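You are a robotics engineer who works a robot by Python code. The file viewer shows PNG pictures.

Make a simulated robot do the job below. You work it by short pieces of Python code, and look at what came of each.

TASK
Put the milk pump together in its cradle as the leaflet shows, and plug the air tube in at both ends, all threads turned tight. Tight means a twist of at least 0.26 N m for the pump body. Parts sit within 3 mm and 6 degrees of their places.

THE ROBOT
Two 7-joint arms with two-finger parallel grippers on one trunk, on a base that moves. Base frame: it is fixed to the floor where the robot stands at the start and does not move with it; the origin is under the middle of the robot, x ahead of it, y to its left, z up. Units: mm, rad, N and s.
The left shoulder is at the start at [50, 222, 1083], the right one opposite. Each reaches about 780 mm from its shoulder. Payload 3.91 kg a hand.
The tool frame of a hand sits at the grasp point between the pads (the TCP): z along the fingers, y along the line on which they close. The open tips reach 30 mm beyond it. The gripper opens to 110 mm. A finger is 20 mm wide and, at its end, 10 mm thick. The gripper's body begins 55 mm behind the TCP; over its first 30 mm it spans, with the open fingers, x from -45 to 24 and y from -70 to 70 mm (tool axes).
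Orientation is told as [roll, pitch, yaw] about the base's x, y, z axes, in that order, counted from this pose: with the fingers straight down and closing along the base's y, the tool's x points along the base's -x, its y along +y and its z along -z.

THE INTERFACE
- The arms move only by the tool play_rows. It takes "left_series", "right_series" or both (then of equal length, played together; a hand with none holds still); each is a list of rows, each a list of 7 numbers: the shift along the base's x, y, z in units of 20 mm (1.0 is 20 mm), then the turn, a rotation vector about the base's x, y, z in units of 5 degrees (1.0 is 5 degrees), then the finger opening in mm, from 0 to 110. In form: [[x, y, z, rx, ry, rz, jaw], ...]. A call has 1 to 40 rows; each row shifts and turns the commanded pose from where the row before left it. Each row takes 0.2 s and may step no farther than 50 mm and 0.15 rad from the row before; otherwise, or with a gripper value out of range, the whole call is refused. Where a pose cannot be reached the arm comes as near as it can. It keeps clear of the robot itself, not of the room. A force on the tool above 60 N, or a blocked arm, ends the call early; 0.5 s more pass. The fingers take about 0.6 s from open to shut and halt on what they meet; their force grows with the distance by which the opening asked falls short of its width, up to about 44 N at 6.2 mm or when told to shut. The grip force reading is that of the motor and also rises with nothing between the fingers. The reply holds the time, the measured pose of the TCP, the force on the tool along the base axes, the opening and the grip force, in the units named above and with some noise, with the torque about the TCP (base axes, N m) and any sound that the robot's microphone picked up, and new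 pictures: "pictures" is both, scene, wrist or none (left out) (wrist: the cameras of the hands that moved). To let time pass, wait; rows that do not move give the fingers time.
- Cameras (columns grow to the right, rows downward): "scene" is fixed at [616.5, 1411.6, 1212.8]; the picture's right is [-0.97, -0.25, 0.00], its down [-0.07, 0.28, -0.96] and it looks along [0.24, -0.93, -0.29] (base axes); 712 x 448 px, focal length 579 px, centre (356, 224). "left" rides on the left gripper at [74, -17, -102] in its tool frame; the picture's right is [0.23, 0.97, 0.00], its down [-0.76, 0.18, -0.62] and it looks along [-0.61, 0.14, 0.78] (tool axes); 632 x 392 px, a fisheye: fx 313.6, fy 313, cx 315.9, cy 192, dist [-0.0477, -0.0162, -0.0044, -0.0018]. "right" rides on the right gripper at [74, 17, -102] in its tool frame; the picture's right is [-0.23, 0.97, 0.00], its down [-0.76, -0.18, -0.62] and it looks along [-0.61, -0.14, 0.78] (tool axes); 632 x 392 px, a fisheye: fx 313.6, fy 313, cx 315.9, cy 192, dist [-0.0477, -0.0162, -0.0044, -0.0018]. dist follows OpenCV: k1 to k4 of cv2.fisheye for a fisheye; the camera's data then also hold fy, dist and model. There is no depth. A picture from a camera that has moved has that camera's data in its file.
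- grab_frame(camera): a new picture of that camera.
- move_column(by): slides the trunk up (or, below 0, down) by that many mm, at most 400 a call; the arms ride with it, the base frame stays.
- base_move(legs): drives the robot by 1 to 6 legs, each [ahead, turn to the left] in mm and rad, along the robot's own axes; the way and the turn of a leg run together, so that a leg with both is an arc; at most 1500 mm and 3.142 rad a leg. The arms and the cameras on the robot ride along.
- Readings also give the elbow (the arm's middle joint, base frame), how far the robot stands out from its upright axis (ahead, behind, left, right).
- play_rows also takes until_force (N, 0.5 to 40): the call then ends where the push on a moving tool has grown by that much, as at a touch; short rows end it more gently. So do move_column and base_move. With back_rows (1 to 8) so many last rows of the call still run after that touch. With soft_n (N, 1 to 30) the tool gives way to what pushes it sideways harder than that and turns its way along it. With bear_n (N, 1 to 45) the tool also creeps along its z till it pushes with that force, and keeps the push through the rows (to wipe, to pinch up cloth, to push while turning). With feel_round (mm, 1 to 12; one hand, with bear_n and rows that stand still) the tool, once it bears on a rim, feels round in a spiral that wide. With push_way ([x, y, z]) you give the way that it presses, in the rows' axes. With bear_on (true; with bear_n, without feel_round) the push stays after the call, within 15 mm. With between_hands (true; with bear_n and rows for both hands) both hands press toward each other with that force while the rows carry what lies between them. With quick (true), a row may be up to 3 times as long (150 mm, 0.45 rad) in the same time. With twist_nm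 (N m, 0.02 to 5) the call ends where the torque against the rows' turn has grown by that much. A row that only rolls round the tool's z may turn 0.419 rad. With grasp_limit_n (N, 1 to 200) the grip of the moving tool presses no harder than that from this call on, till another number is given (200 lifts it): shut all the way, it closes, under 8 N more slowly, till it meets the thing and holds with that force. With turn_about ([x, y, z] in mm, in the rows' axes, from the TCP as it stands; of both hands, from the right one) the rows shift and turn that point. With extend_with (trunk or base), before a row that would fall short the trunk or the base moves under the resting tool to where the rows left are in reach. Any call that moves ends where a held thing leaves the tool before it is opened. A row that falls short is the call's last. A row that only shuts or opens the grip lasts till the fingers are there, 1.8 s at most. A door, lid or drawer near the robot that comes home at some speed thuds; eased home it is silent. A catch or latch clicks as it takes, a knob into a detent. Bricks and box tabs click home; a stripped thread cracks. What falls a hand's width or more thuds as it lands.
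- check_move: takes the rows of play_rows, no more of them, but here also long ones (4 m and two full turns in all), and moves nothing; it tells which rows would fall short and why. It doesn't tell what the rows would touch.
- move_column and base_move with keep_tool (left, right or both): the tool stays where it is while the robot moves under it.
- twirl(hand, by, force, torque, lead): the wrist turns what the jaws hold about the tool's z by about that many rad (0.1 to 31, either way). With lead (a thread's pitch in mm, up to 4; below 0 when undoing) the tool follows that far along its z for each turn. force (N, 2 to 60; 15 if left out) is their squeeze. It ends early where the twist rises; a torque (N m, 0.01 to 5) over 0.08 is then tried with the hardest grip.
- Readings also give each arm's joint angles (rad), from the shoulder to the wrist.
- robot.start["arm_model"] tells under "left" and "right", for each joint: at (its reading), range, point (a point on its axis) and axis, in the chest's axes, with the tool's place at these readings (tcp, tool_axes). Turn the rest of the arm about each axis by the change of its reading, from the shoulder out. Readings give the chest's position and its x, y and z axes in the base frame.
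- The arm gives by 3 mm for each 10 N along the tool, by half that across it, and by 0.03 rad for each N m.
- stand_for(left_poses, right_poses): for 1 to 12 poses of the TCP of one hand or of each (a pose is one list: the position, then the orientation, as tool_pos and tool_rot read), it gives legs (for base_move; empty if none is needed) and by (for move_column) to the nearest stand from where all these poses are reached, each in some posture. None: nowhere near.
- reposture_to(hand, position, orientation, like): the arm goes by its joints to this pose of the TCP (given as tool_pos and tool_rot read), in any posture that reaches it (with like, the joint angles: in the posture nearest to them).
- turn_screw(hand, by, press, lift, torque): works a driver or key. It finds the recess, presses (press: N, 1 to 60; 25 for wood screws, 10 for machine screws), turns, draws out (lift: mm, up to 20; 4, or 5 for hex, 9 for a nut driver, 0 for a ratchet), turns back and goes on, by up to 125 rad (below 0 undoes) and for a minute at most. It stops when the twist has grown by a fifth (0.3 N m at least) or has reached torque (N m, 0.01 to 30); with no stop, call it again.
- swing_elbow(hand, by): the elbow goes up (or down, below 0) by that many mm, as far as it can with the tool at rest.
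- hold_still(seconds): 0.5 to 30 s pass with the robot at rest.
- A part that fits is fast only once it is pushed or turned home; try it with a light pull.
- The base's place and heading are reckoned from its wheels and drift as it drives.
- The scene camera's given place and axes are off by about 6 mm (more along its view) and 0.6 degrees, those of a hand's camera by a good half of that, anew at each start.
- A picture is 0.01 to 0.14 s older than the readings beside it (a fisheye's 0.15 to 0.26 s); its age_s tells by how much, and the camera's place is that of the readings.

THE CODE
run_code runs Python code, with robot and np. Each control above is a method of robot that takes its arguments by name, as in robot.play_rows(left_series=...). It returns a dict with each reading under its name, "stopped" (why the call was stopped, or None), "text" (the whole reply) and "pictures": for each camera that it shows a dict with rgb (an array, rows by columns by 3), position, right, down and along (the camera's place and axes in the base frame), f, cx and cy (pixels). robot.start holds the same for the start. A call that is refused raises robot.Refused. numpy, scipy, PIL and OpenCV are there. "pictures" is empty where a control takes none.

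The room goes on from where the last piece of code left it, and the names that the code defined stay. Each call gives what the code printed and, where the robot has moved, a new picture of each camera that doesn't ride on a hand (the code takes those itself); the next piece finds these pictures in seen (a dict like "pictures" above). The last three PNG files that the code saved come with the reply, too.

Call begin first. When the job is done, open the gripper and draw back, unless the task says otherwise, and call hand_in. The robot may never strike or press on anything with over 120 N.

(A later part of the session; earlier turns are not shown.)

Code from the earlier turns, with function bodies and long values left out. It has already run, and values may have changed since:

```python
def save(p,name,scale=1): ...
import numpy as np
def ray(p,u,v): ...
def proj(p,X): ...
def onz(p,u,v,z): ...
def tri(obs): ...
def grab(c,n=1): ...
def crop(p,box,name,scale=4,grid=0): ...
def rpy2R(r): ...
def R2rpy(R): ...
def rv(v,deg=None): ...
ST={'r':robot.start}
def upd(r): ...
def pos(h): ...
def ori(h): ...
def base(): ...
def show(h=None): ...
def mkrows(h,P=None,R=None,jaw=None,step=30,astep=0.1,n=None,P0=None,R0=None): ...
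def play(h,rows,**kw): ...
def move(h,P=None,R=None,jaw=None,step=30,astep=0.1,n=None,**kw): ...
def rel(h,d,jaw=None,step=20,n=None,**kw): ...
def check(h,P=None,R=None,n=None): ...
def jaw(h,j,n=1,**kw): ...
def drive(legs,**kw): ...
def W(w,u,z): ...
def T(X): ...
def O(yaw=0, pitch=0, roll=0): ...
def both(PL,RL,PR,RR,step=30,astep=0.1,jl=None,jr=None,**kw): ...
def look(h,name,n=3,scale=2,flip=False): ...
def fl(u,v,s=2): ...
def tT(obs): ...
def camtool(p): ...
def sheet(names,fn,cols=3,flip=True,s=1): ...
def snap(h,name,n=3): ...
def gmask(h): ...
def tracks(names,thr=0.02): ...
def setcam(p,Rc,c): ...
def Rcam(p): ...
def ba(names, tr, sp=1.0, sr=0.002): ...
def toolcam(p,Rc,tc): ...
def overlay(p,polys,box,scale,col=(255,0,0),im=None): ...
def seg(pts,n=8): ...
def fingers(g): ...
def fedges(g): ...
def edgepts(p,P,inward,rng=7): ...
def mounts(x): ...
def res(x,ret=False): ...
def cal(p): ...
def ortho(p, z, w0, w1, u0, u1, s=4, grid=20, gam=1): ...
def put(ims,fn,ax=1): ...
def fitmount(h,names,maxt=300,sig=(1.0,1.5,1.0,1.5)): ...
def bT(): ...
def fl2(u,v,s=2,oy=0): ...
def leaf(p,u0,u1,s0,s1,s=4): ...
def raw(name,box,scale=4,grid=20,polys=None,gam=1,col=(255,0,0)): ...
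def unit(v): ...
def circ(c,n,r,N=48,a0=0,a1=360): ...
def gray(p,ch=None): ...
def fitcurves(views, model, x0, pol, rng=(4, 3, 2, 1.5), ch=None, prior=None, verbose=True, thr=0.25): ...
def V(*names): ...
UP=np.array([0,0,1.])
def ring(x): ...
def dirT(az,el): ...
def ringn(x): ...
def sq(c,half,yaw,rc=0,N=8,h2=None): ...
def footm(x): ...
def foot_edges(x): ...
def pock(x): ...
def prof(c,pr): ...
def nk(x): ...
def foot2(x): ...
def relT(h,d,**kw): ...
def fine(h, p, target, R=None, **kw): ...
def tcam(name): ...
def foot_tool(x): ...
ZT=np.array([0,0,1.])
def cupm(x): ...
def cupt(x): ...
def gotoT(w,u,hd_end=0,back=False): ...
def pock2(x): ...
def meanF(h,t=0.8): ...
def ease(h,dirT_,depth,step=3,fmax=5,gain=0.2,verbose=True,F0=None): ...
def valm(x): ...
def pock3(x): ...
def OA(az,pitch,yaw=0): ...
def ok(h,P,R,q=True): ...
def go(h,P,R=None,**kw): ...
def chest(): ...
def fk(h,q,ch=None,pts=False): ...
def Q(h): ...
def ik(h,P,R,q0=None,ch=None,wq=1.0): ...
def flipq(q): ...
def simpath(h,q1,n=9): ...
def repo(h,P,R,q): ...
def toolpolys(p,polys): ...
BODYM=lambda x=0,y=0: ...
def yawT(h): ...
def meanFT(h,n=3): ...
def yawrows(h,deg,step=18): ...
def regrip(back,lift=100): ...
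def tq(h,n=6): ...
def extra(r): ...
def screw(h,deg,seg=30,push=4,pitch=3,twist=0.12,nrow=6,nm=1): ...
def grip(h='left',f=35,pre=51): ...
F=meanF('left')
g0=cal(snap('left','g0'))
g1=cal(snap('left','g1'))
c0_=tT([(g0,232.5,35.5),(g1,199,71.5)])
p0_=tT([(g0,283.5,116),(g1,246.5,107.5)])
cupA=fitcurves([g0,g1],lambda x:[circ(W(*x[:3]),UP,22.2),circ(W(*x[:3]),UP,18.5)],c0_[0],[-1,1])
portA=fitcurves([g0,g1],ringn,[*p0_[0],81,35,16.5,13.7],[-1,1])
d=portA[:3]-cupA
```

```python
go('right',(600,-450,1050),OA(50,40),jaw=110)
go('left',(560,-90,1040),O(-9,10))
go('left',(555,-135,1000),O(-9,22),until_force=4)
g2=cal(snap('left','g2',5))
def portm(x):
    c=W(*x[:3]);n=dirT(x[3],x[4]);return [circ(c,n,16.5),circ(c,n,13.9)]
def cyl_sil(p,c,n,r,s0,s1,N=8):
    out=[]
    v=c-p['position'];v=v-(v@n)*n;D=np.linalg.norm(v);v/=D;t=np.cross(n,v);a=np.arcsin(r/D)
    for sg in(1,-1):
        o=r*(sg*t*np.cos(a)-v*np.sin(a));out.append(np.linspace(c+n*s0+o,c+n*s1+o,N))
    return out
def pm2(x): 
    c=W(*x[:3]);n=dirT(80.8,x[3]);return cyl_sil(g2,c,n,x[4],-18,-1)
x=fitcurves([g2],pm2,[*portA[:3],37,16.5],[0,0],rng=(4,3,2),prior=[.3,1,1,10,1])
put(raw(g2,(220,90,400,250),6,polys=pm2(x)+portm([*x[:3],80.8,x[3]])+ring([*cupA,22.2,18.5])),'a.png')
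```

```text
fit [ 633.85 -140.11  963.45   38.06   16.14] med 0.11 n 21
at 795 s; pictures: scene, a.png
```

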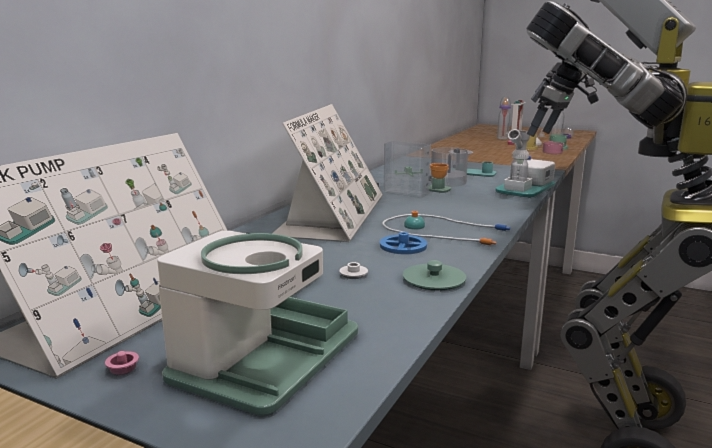

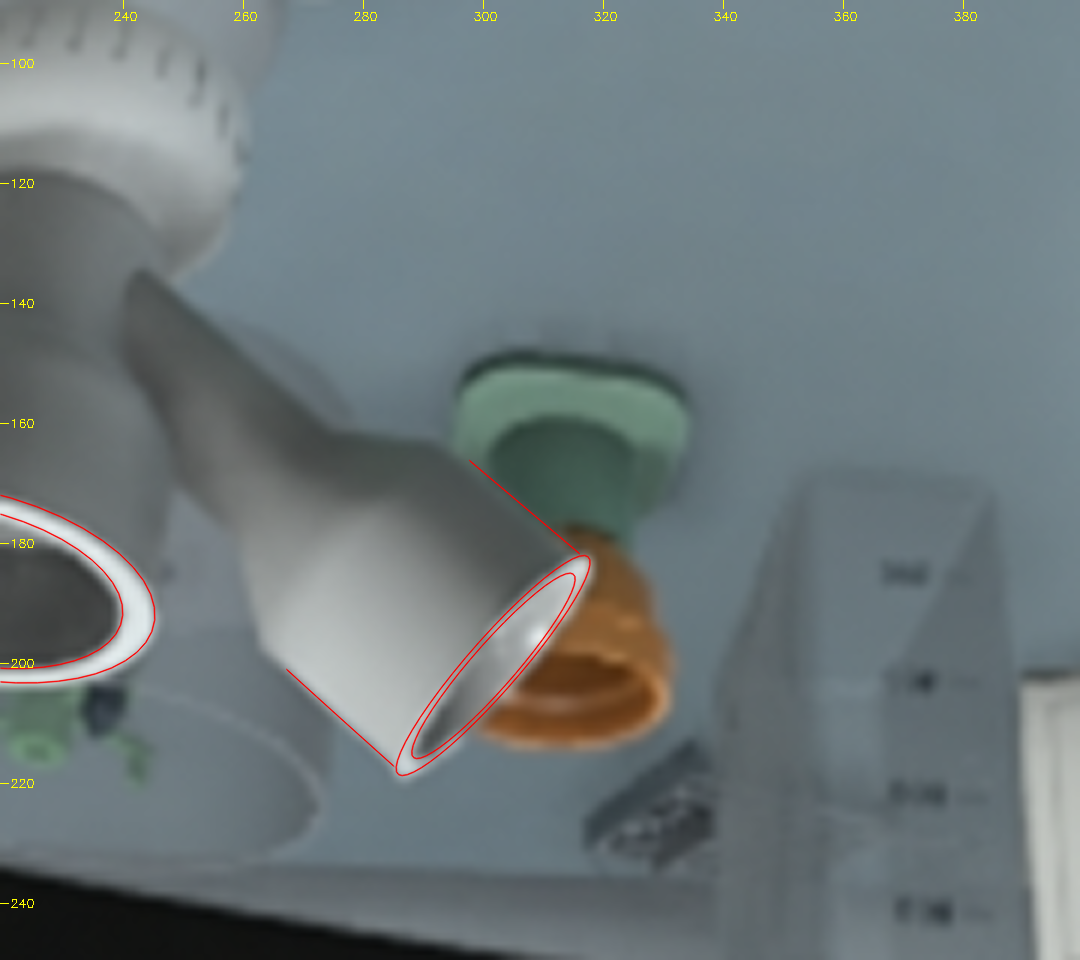

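```python
go('left',(560,-100,1090),O(0,0))
go('left',(600,0,1110),O(100,0))
b,hd=bT();print(b,hd)
drive([[0,-0.70],[35,0]]);print(bT());show()
S=np.array([874.6,-405.2])
q,e=ik('left',W(*S,866),O(90,0));print(q,e,T(fk('left',q,pts=True)[2][3]))
print(ok('left',W(*S,1000),O(90,0),False))
```

```text
[ 232.98 -203.2 ] -0.019000000000000017
drive None [201.5, -271.9, -0.943]
(array([ 253.75, -223.92]), np.float64(-0.733))
left pos [585.5, -449.3, 1108.3] rot [0.0, -0.001, 0.815] F [-0.4, -0.2, -0.5] T [0.04, -0.03, 0.02] gap 110.0 gf 0.1 q [2.512, 0.81, -2.012, 1.866, -0.908, 1.674, -0.438] elb [661.2, -173.1, 1255.2]
right pos [226.9, -716.9, 1051.8] rot [0.0, -0.697, -0.057] F [0.4, -0.9, -1.1] T [0.03, 0.02, 0.0] gap 110.2 gf 0.0 q [1.529, 1.489, -1.07, 2.232, 1.922, -1.236, -0.089] elb [-158.7, -652.9, 1094.0]
  stopped: None | base [201.5, -271.9, -0.943] chest z 1083.3 out [438.0, 293.0, 496.0, 581.0] t 803.5
[ 1.81  0.51 -2.21  1.   -1.1   1.26 -0.49] 0.009948242325968033 [ 728.28 -168.91 1134.03]
True
at 803 s; pictures: scene
```

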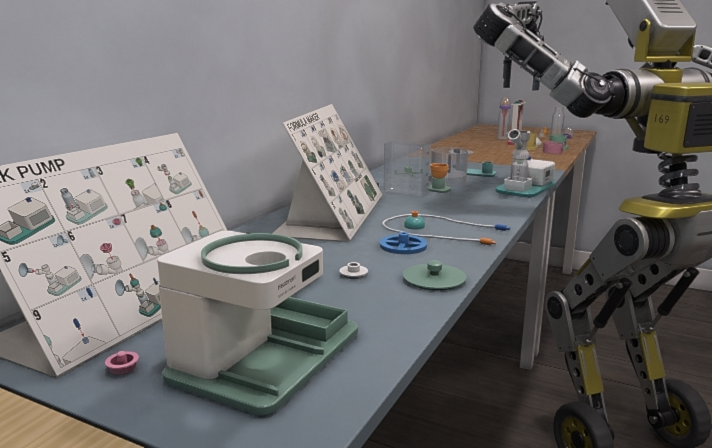

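```python
go('left',(*S,1000),O(45,0))
go('left',(*S,945),O(20,0));h0=cal(snap('left','h0'));print(ST['r']['left_elbow'])
go('left',(*S,925),O(90,0));h1=cal(snap('left','h1'));show('left')
shf=fitcurves([h0,h1],lambda x:[circ(W(*x[:3]),UP,x[3])],[*S,851.5,42],[-1],ch=[1,0,0],rng=(9,6,3,2))
put([raw(p,(180,20,460,260),3,polys=ring(shf)) for p in(h0,h1)],'a.png')
```

```text
[676.7, -309.0, 1157.2]
left pos [770.4, -578.9, 923.4] rot [-0.004, 0.004, 1.357] F [-0.6, -0.4, 0.1] T [-0.01, -0.02, 0.01] gap 110.0 gf 0.0 q [1.899, 0.531, -2.168, 1.023, -1.103, 1.37, -0.482] elb [676.6, -308.1, 1156.7]
  stopped: None | base [201.6, -272.0, -0.943] chest z 1086.1 out [665.0, 293.0, 429.0, 581.0] t 812.2
fit [ 874.53 -406.01  851.74   41.84] med 0.31 n 96
at 812 s; pictures: scene, a.png
```

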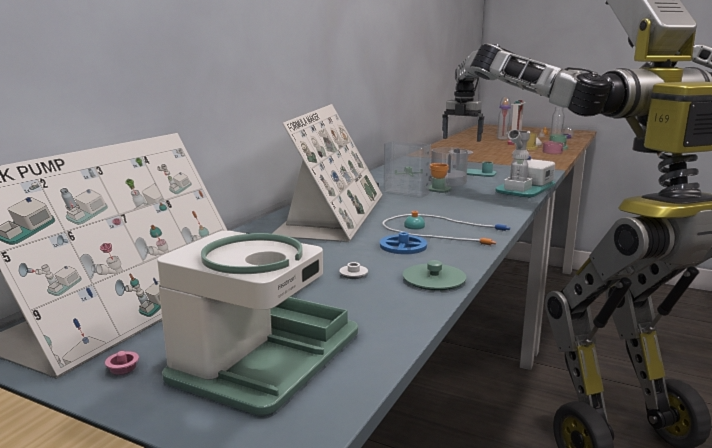

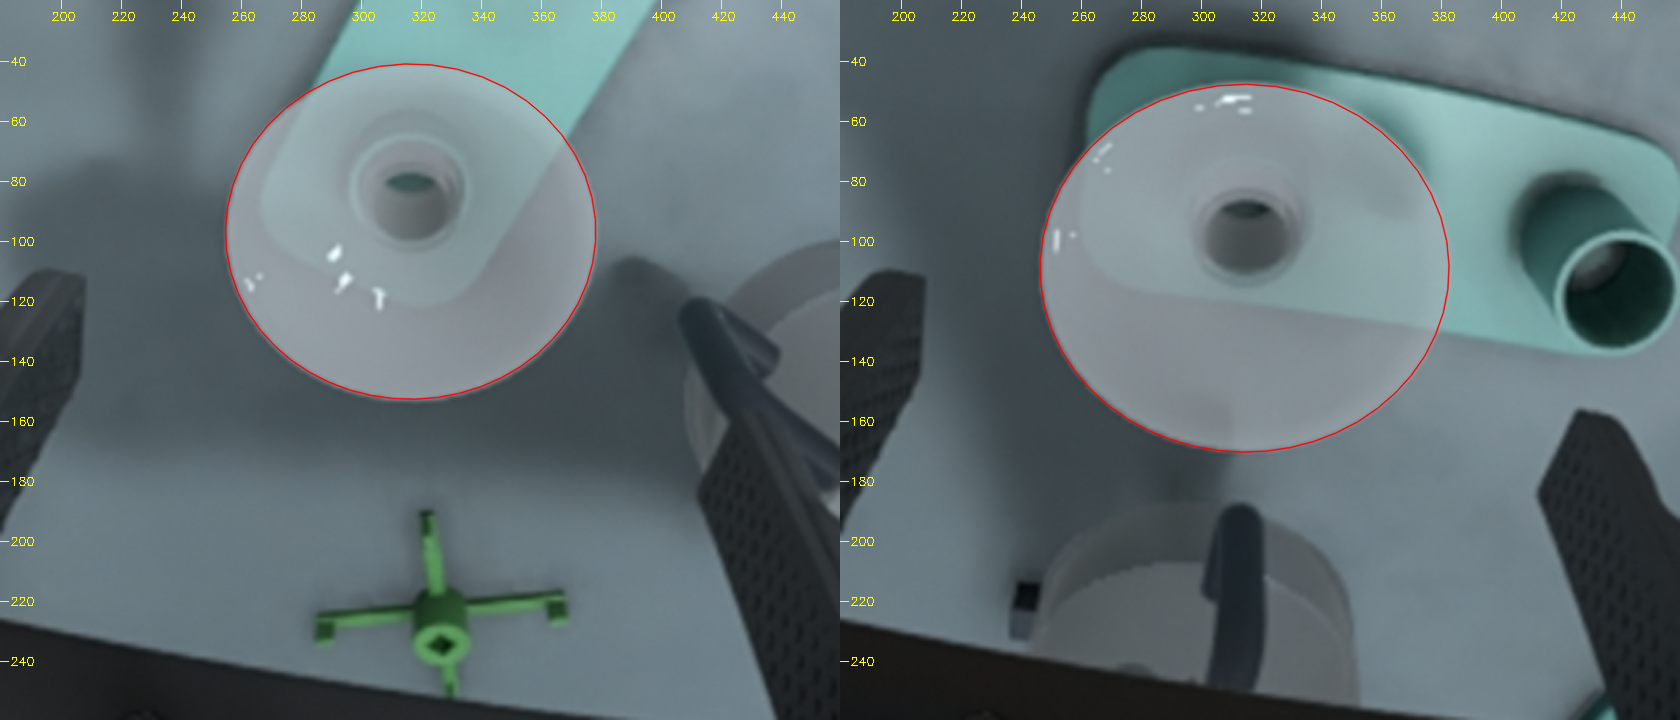

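```python
fine('left',h1,(shf[0],shf[1],895),O(90,0),jaw=98)
relT('left',(0,0,-33),step=6,until_force=3)
h2=cal(snap('left','h2'));print(T(h2['tp2']))
pt=tcam('h2')
def rimt(x): return [circ(x[:3],ZT,42,30,100,260)]
st=fitcurves([pt],rimt,[0,0,10.3],[0],ch=[1,0,0],rng=(6,3,2),prior=[5,5,1])
put(raw(pt,(180,20,460,260),4,polys=[circ(st,ZT,42)]),'a.png')
```

```text
[ 875.51 -406.65  862.5 ]
fit [ 0.23  1.16 10.92] med 0.1 n 34
at 816 s; pictures: scene, a.png
```

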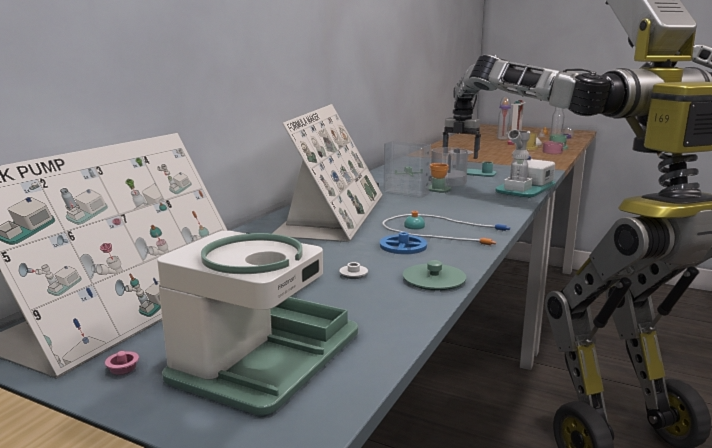

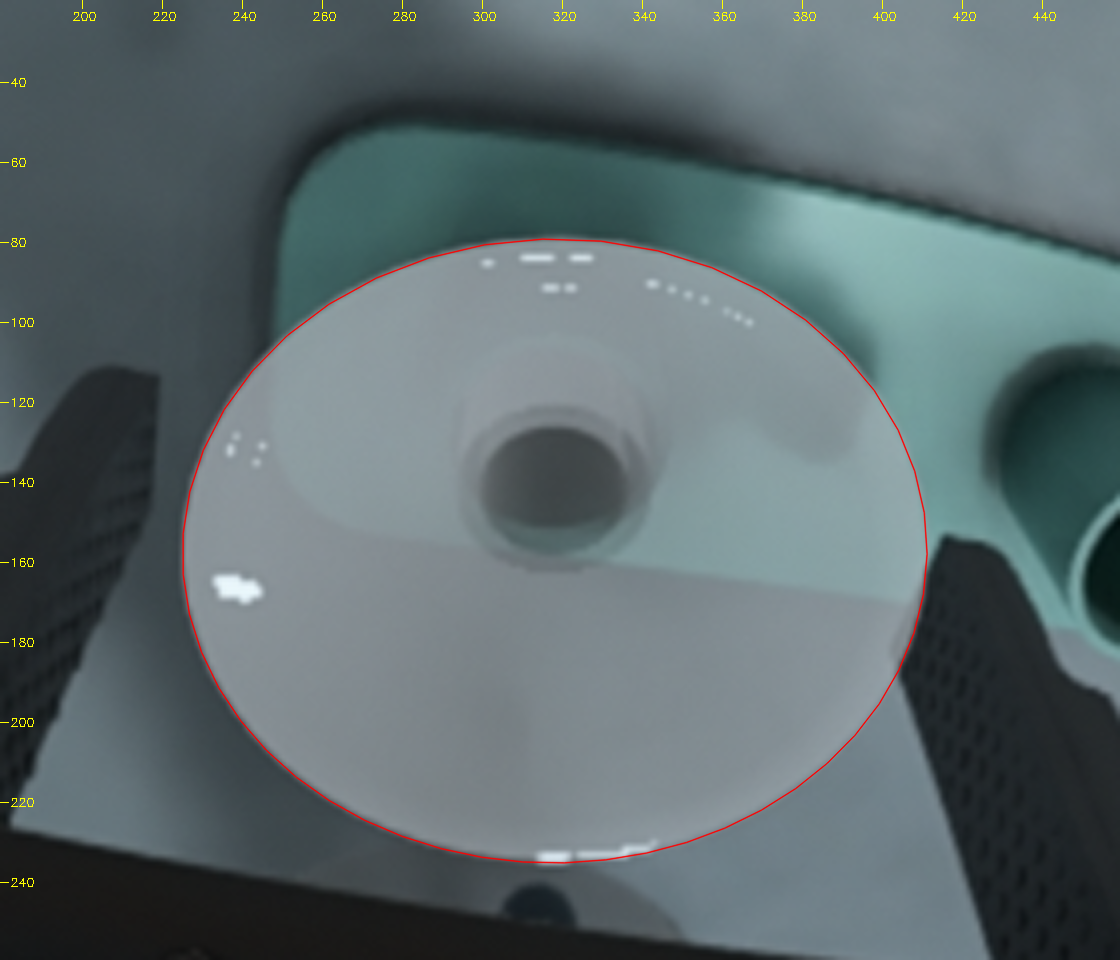

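```python
def reltool(h,d,**kw): return rel(h,ori(h)@np.array(d,float),**kw)
reltool('left',(0.2,1.1,0))
grip('left',30,88);show('left')
relT('left',(0,0,10),step=2,until_force=5);print(meanF('left'))
relT('left',(0,0,30),step=4,until_force=5);relT('left',(0,0,60),step=15)
snap('left','h3');pt=tcam('h3')
def rimt2(x): 
    n=unit([x[3],x[4],1]);return [circ(x[:3],n,42,60,0,360)]
st=fitcurves([pt],rimt2,[0,0,10.9,0,0],[0],ch=[1,0,0],rng=(6,3,2),prior=[3,3,3,.1,.1])
put(raw(pt,(180,20,460,260),4,polys=rimt2(st)+[circ(st[:3]+unit([st[3],st[4],1])*s,ZT,r) for s,r in[(24,10),(64,12.7)]]),'a.png');show('left')
```

```text
grip (array([-0.1 , -0.11,  0.18]), array([-0.02,  0.01,  0.02])) 82.3
left pos [770.4, -579.3, 862.9] rot [0.001, -0.001, 1.363] F [0.8, -0.3, 0.1] T [-0.02, 0.01, 0.02] gap 82.3 gf 28.5 q [1.782, 0.52, -2.173, 1.002, -1.134, 1.271, -0.478] elb [677.3, -317.4, 1130.4]
  stopped: None | base [201.6, -272.0, -0.943] chest z 1086.1 out [667.0, 293.0, 426.0, 581.0] t 819.1
[-0.5   0.17  0.08]
fit [-0.23  0.77 11.33 -0.    0.01] med 0.12 n 62
left pos [770.0, -579.2, 962.9] rot [0.001, -0.001, 1.363] F [0.5, 0.2, -0.6] T [-0.03, 0.01, -0.03] gap 82.3 gf 28.6 q [1.962, 0.511, -2.157, 0.977, -1.075, 1.463, -0.499] elb [670.5, -307.6, 1177.9]
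  stopped: None | base [201.6, -272.0, -0.943] chest z 1082.9 out [666.0, 293.0, 424.0, 581.0] t 825.5
at 825 s; pictures: scene, a.png
```

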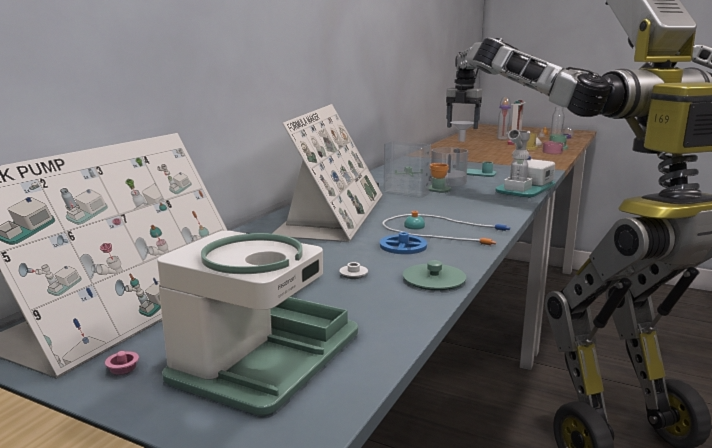

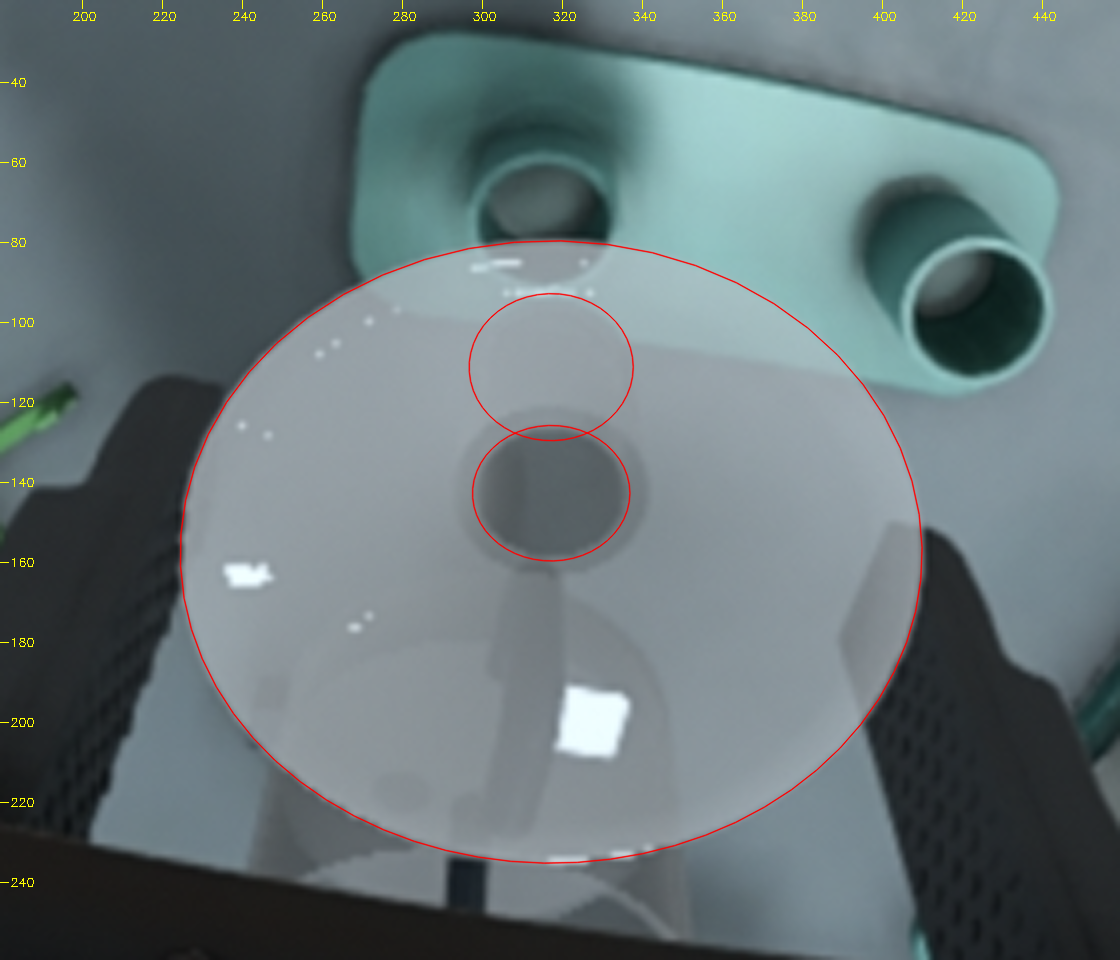

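```python
go('left',(840,-400,1060),O(90,0))
go('left',(680,-330,1130),O(90,0))
drive([[-35,0],[0,0.72]]);print(bT());show()
nP=np.array([np.cos(np.radians(38))*np.cos(np.radians(80.8)),np.cos(np.radians(38))*np.sin(np.radians(80.8)),np.sin(np.radians(38))])
PM=np.array([633.85,-140.1,963.4])
for yw in [90,135,180]:
    for s_ in (110,50):
        q,e=ik('left',W(*(PM+nP*s_)),OA(-99.2,52,yw));print(yw,s_,q,round(e,1),T(fk('left',q,pts=True)[2][3]))
```

```text
drive None [189.7, -247.7, -0.212]
(array([ 237.17, -202.71]), np.float64(-0.0020000000000000018))
left pos [602.4, -130.3, 1129.2] rot [-0.001, 0.004, 2.091] F [-0.4, 0.2, -0.3] T [-0.01, -0.06, 0.0] gap 82.3 gf 28.9 q [2.539, 0.74, -2.047, 1.749, -0.871, 1.691, 0.045] elb [457.0, 115.7, 1269.1]
right pos [495.5, -562.4, 1053.6] rot [0.0, -0.697, 0.671] F [-0.2, 0.1, -0.2] T [0.01, -0.01, 0.0] gap 110.2 gf 0.0 q [1.525, 1.491, -1.072, 2.234, 1.92, -1.232, -0.089] elb [169.8, -767.2, 1092.5]
  stopped: None | base [189.7, -247.7, -0.212] chest z 1085.0 out [470.0, 293.0, 482.0, 581.0] t 831.5
90 110 [ 1.73  1.05 -1.57  1.78 -0.68  1.21 -2.67] 0.0 [ 446.53  270.39 1111.73]
90 50 [ 1.62  0.98 -1.55  1.86 -0.79  1.06 -2.6 ] 0.0 [ 467.01  256.94 1094.35]
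135 110 [ 1.83  1.05 -1.69  1.78 -0.63  1.18 -1.92] 0.0 [ 444.56  269.97 1124.5 ]
135 50 [ 1.71  0.97 -1.66  1.86 -0.72  1.02 -1.86] 0.0 [ 466.06  256.65 1108.9 ]
180 110 [ 1.92  1.04 -1.82  1.78 -0.57  1.15 -1.18] 0.0 [ 442.62  268.69 1138.08]
180 50 [ 1.81  0.97 -1.79  1.86 -0.65  0.99 -1.12] 0.0 [ 465.08  255.25 1124.77]
at 832 s; pictures: scene
```

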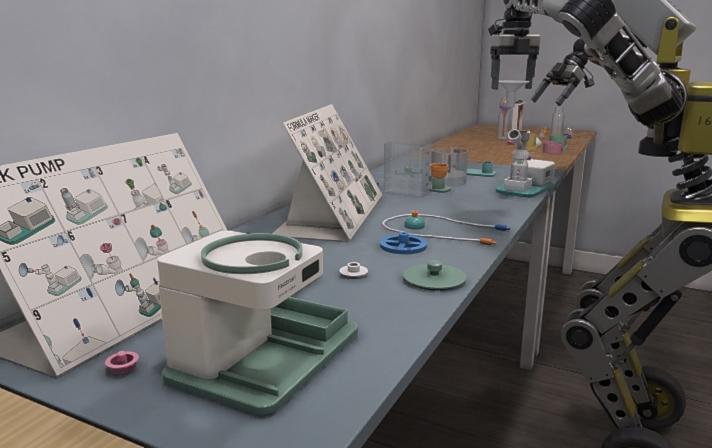

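```python
RS=OA(-99.2,52,180)
go('left',(650,0,1110),O(80.8,0))
go('left',PM+nP*170+[0,0,10],RS)
go('left',PM+nP*150,RS,step=10,until_force=4)
go('right',(575,-310,1040),OA(58,35))
show()
i0=cal(snap('left','i0',4));i1=cal(snap('right','i1',4))
def shieldm(p): 
    n=unit([st[3],st[4],1]);return toolpolys(p,[circ(st[:3]+n*s,n,r) for s,r in[(0,42),(24,12.7),(64,12.7)]])
pl=portm([*PM,80.8,38])+ring([*cupA,22.2,18.5])
put(raw(i0,(200,0,440,240),4,polys=pl),'a.png')
put(raw(i1,(230,80,470,270),4,polys=pl+shieldm(i0)),'b.png')
```

```text
left pos [632.2, -159.7, 1056.6] rot [0.004, 0.902, 1.197] F [-0.6, 0.3, 0.1] T [-0.01, -0.01, -0.01] gap 82.3 gf 28.3 q [1.983, 1.07, -1.815, 1.698, -0.534, 1.285, -1.203] elb [480.7, 174.5, 1143.6]
right pos [496.7, -422.3, 1040.5] rot [0.003, -0.609, 0.795] F [-0.1, -0.6, -0.8] T [0.02, 0.01, -0.03] gap 110.2 gf 0.1 q [1.648, 1.019, -1.162, 2.353, 1.719, -1.304, 0.387] elb [301.8, -746.4, 1103.4]
  stopped: None | base [189.6, -247.7, -0.212] chest z 1083.1 out [493.0, 293.0, 540.0, 531.0] t 839.7
at 841 s; pictures: scene, a.png, b.png
```

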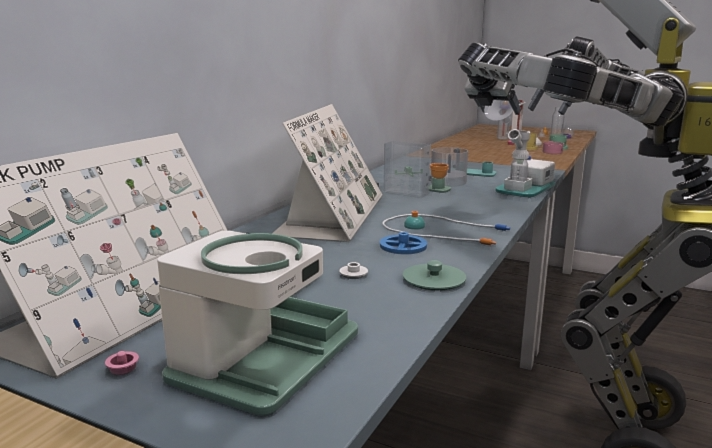

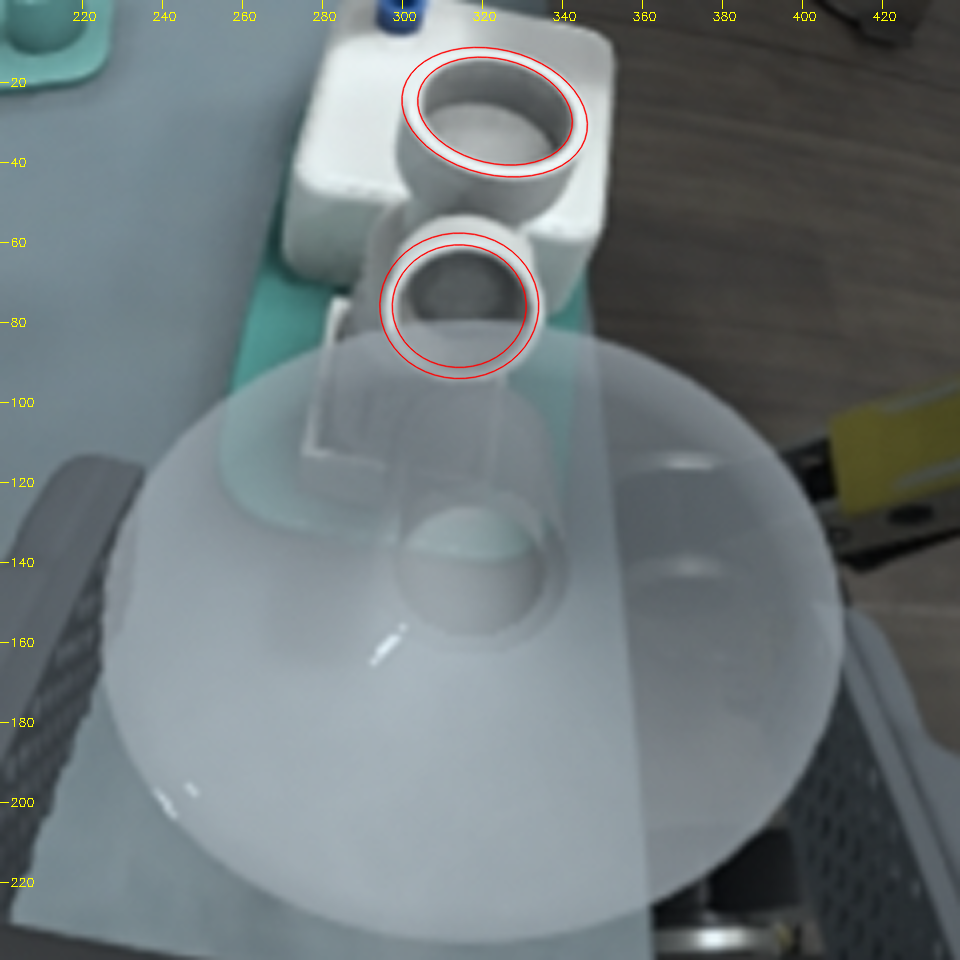

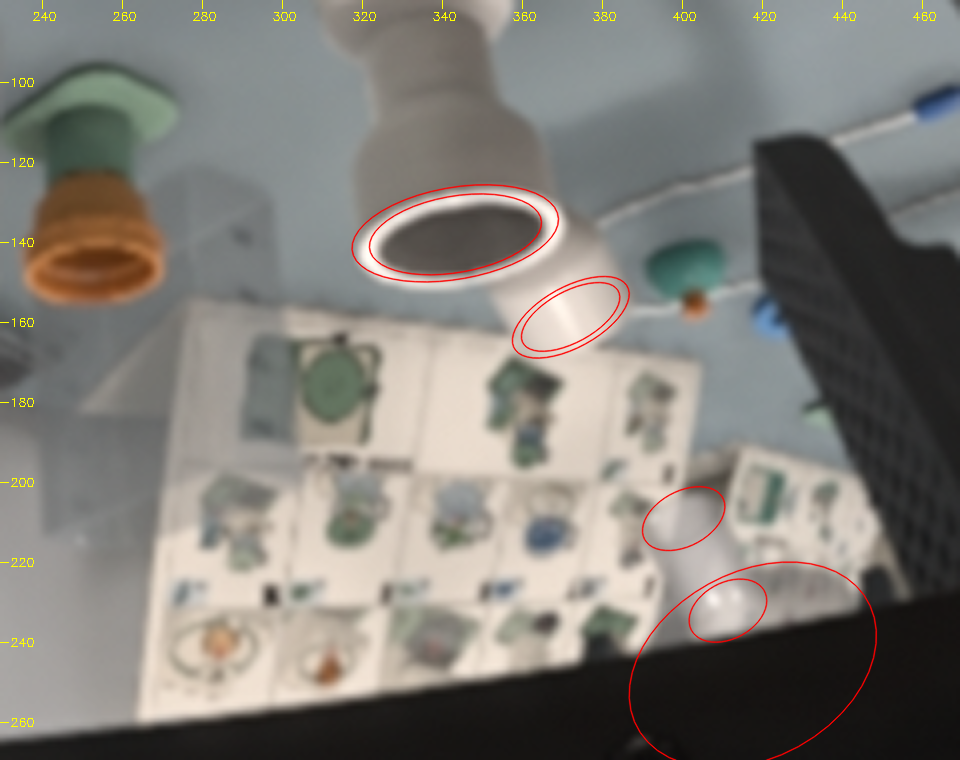

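```python
cf=fitcurves([i0,i1],lambda x:[circ(W(*x[:3]),UP,22.2),circ(W(*x[:3]),UP,18.5)],cupA,[-1,1],rng=(2,1.5))
RG=OA(81,50);zg=T(RG[:,2]);G0=np.array([cf[0],cf[1],954])-15*zg
go('right',G0-70*zg,RG,jaw=64)
go('right',G0-25*zg,RG,step=10,until_force=3)
p=cal(snap('right','i2'))
cg=fitcurves([p],lambda x:cyl_sil(p,W(x[0],x[1],963),UP,22.2,-14,-2),cf[:2],[0,0],rng=(3,2),prior=[3,.3])
print(T(p['tp2']),G0-25*zg)
put(raw(p,(230,80,420,270),5,polys=ring([*cg,963.2,22.2,18.5])+cyl_sil(p,W(cg[0],cg[1],963),UP,22.2,-14,-2)),'a.png')
```

```text
fit [ 623.6  -199.01  964.33] med 0.29 n 183
fit [ 623.33 -198.96] med 0.39 n 15
[ 617.45 -229.37  979.82] [ 618.8  -229.28  979.71]
at 846 s; pictures: scene, a.png
```

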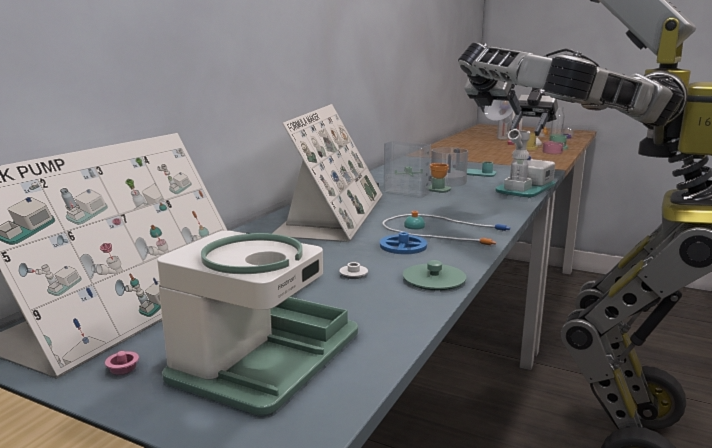

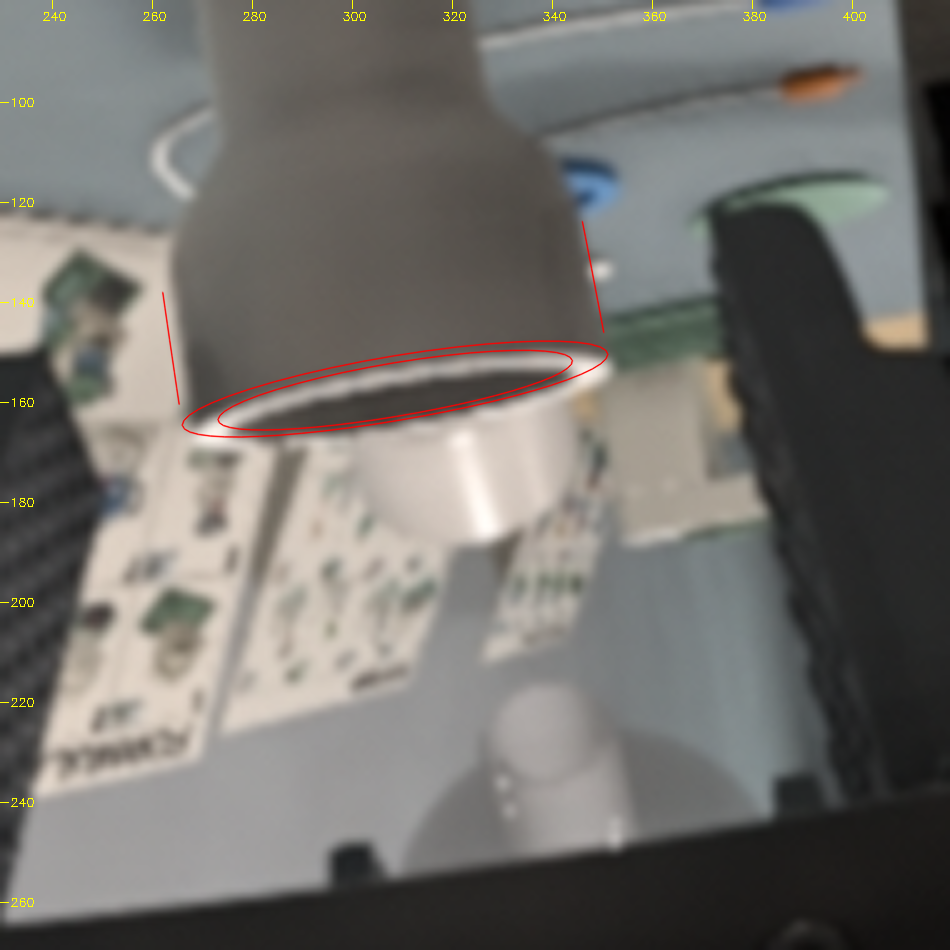

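```python
fine('right',p,(G0[0]-0.5,G0[1],G0[2]+0.8),None,step=5,until_force=3)
grip('right',30,50)
for i in range(3):
    F=meanF('right');print(F)
    if np.linalg.norm(F)<0.8: break
    relT('right',F*0.2)
go('left',PM+nP*100,RS,step=8,until_force=3)
i3=cal(snap('left','i3',4));i4=cal(snap('right','i4',4));print(T(i3['tp2']),PM+nP*100)
put(raw(i3,(260,10,380,150),8,polys=portm([*PM,80.8,38])+ring([*cupA,22.2,18.5])+shieldm(i3),gam=1.5),'a.png')
put(raw(i3,(260,10,380,150),8,gam=1.5),'c.png')
put(raw(i4,(230,130,420,270),5,polys=portm([*PM,80.8,38])+shieldm(i3)),'b.png')
```

```text
grip (array([-0.08, -0.5 ,  0.1 ]), array([ 0.02,  0.01, -0.02])) 43.0
[-0.02 -0.1   0.06]
[ 647.49  -60.79 1024.07] [ 646.45  -62.31 1024.97]
at 855 s; pictures: scene, a.png, c.png, b.png
```

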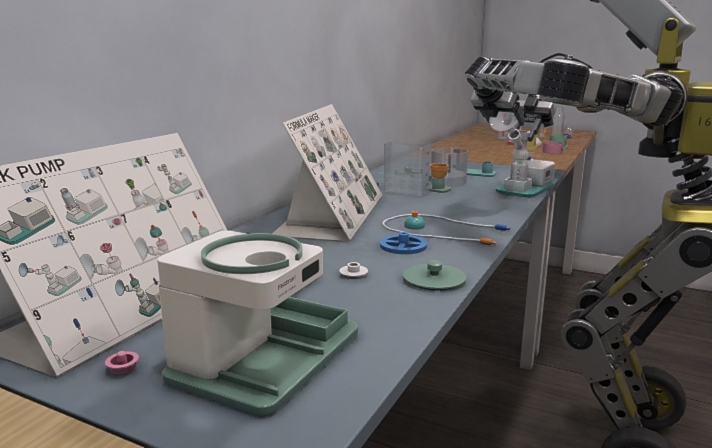

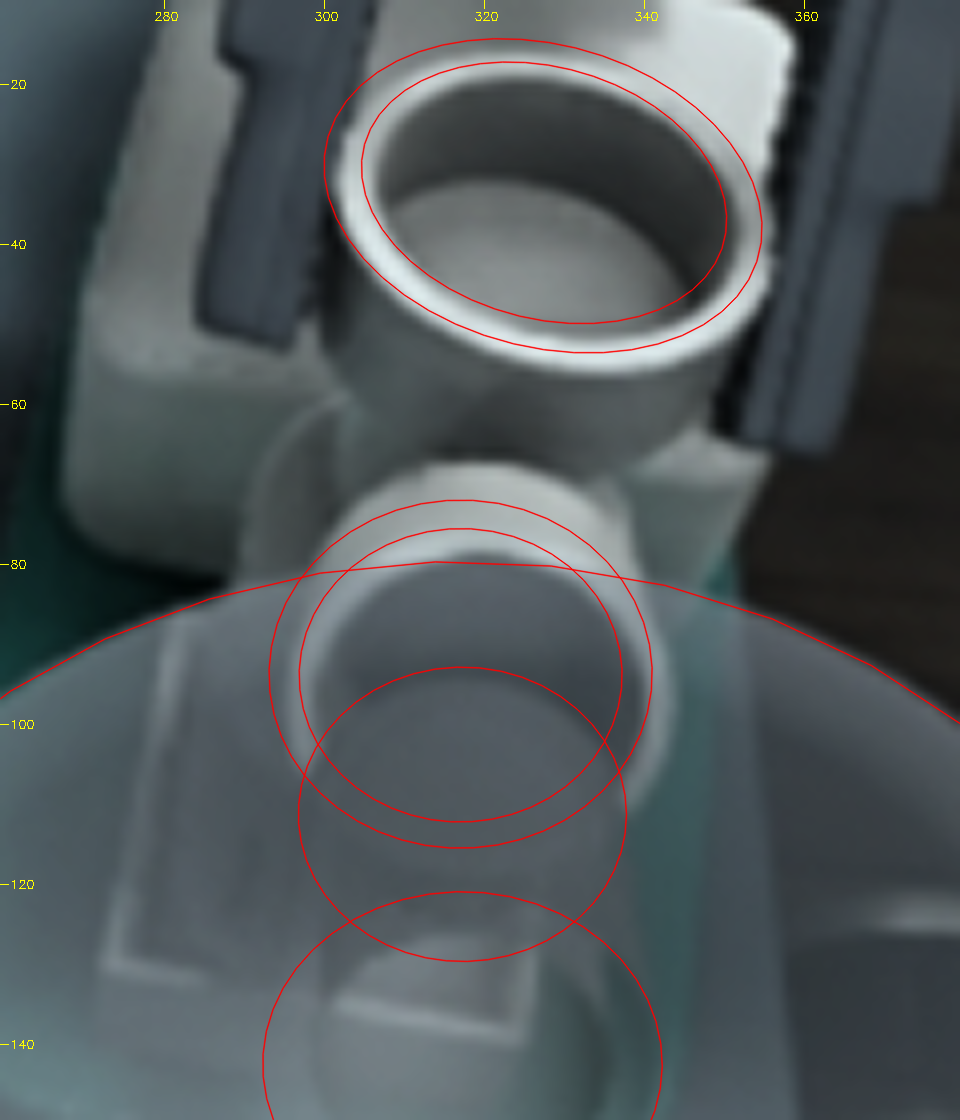

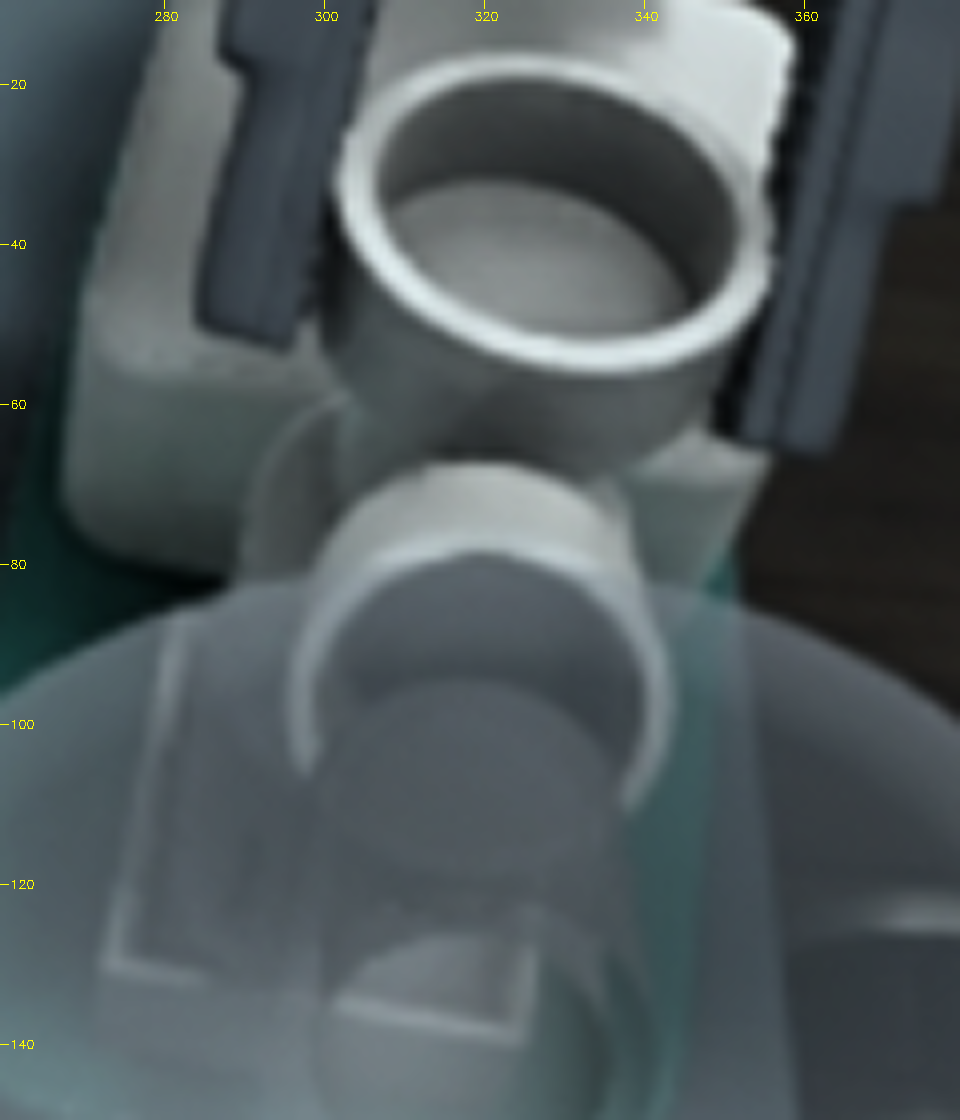

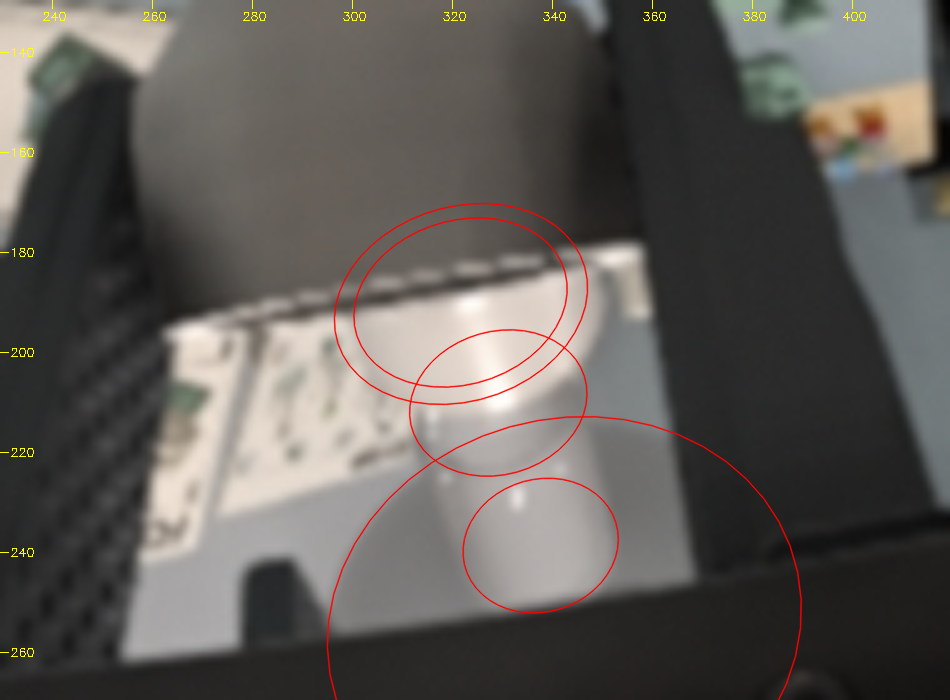

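```python
def arc_tool(p,c,r,a0,a1,N=24):
    return circ(c,ZT,r,N,a0,a1)
pt=tcam('i3')
pm_t=i3['tR2'].T@(W(*PM)-i3['tp2']);print(pm_t)
pf=fitcurves([pt],lambda x:[circ(x,ZT,13.9,30,70,290)],pm_t+[-2,1.6,0],[1],rng=(2.5,1.5),prior=[5,5,1])
n_=unit([st[3],st[4],1]);tip_t=st[:3]+64*n_;print('tip',tip_t)
tf=fitcurves([pt],lambda x:[circ(x,ZT,12.4,16,130,230)],tip_t,[0],rng=(2.5,1.5),prior=[2,1,.5])
d=pf-tf;print('port-tip',d)
reltool('left',(d[0],d[1],d[2]-7),step=4,until_force=3)
i5=cal(snap('left','i5',5));i6=cal(snap('right','i6',4));pt=tcam('i5')
pf2=fitcurves([pt],lambda x:[circ(x,ZT,13.9,20,110,250),circ(x,ZT,16.5,20,110,250)],tf+[0,0,7],[1,-1],rng=(2.5,1.5),prior=[5,5,1])
put([raw(pt,(270,60,365,150),8,polys=[circ(tf,ZT,12.4),circ(pf2,ZT,13.9),circ(pf2,ZT,16.5)],gam=1.5),raw(pt,(270,60,365,150),8,gam=1.5)],'a.png')
put(raw(i6,(270,160,400,260),7,polys=shieldm(i5)),'b.png')
```

```text
[  1.78   0.65 100.76]
fit [ 1.96  2.27 94.2 ] med 0.15 n 34
tip [-0.3   1.15 75.33]
fit [-1.05  1.32 75.31] med 0.05 n 20
port-tip [ 3.01  0.94 18.89]
fit [-2.1   1.31 82.41] med 0.1 n 34
at 858 s; pictures: scene, a.png, b.png
```

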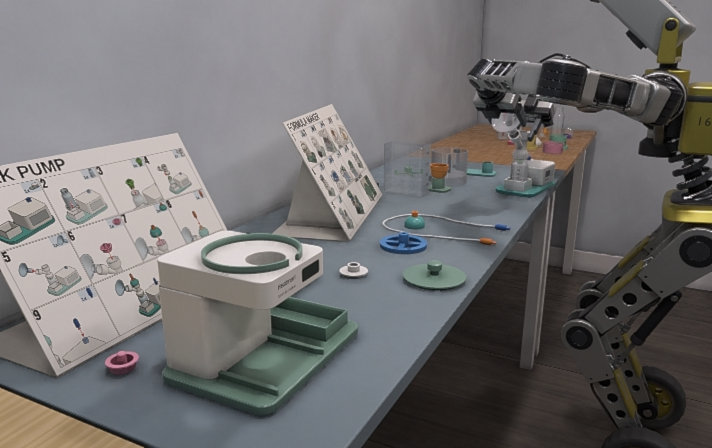

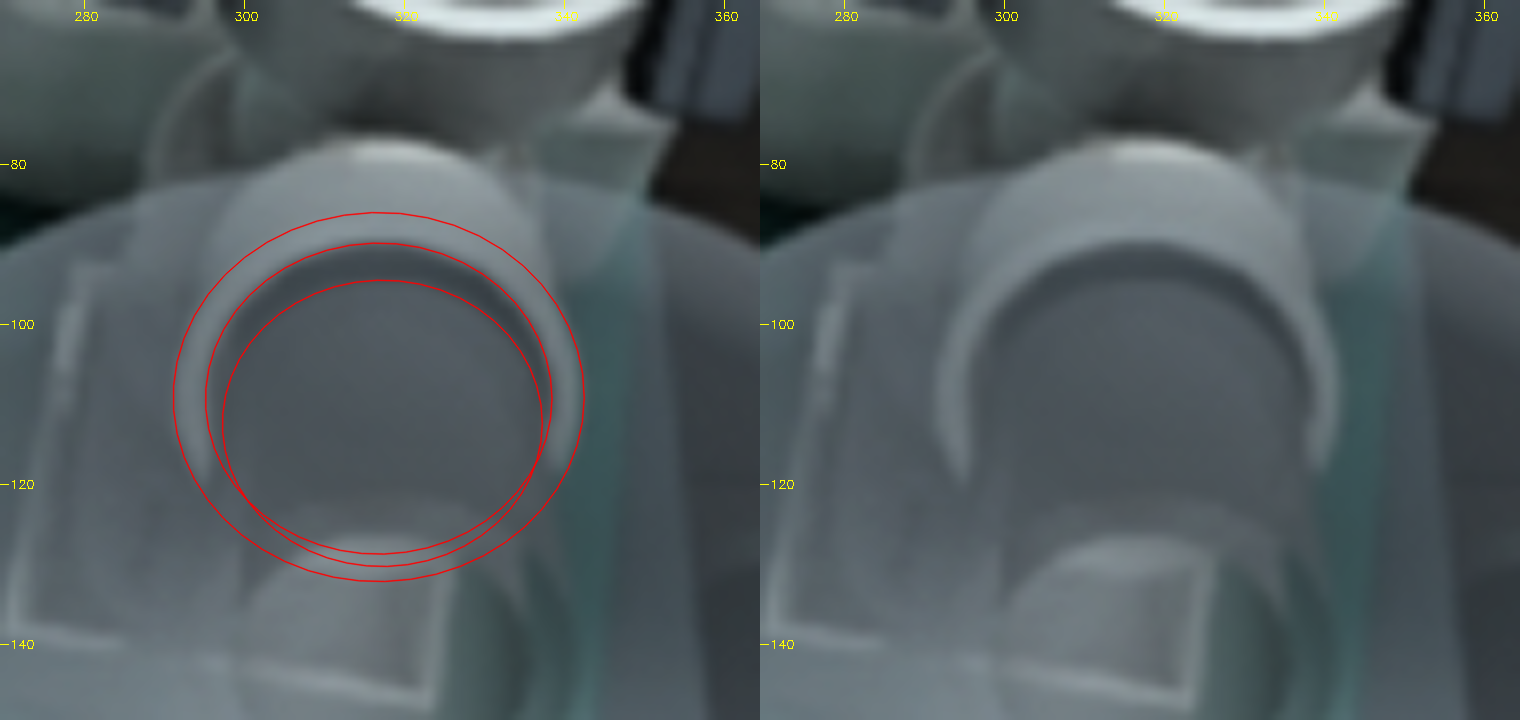

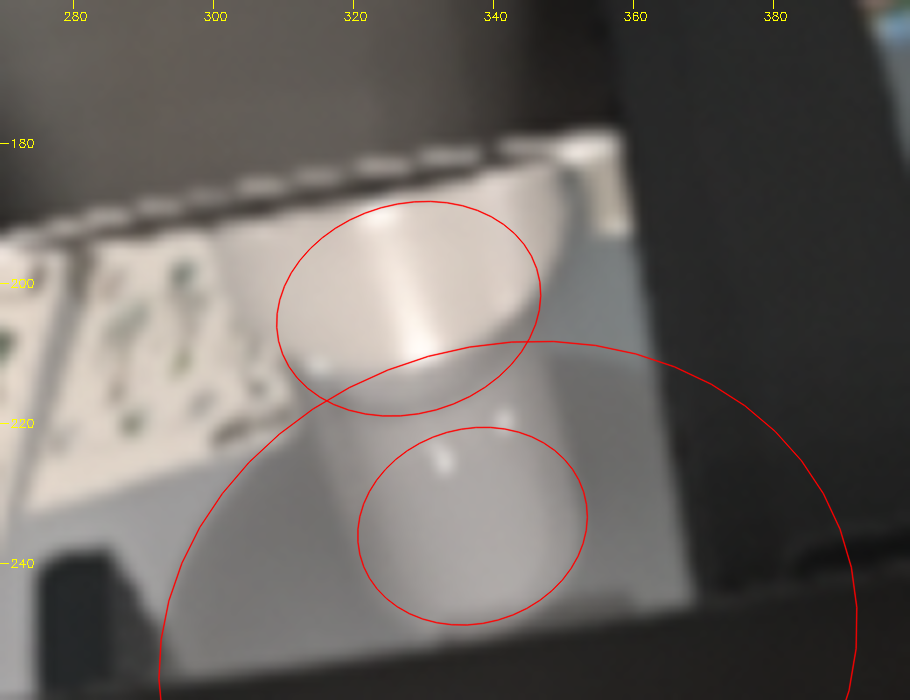

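```python
def portfit(name,z,zs=0.3):
    p=cal(snap('left',name,5));pt=tcam(name)
    zz=(p['tR2'].T@(W(*PM)-p['tp2']))[2]
    x=fitcurves([pt],lambda x:[circ([x[0],x[1],z],ZT,13.9,20,100,260)],tf[:2],[1],rng=(3,2,1.5))
    print('depth by readings',zz)
    put([raw(pt,(275,65,360,140),8,polys=[circ(tf,ZT,12.4),circ([*x,z],ZT,13.9),circ([*x,z],ZT,16.5)],gam=1.5),raw(pt,(275,65,360,140),8,gam=1.5)],'a.png')
    return x
print((i5['tR2'].T@(W(*PM)-i5['tp2'])))
r=reltool('left',(-2.2,0,7),step=1.5,until_force=2.5);print(meanF('left'))
x=portfit('i7',80)
```

```text
[-2.62 -0.55 87.44]
[ 0.11  0.27 -0.25]
fit [-0.94  2.68] med 0.11 n 21
depth by readings 81.29266451673062
at 860 s; pictures: scene, a.png
```

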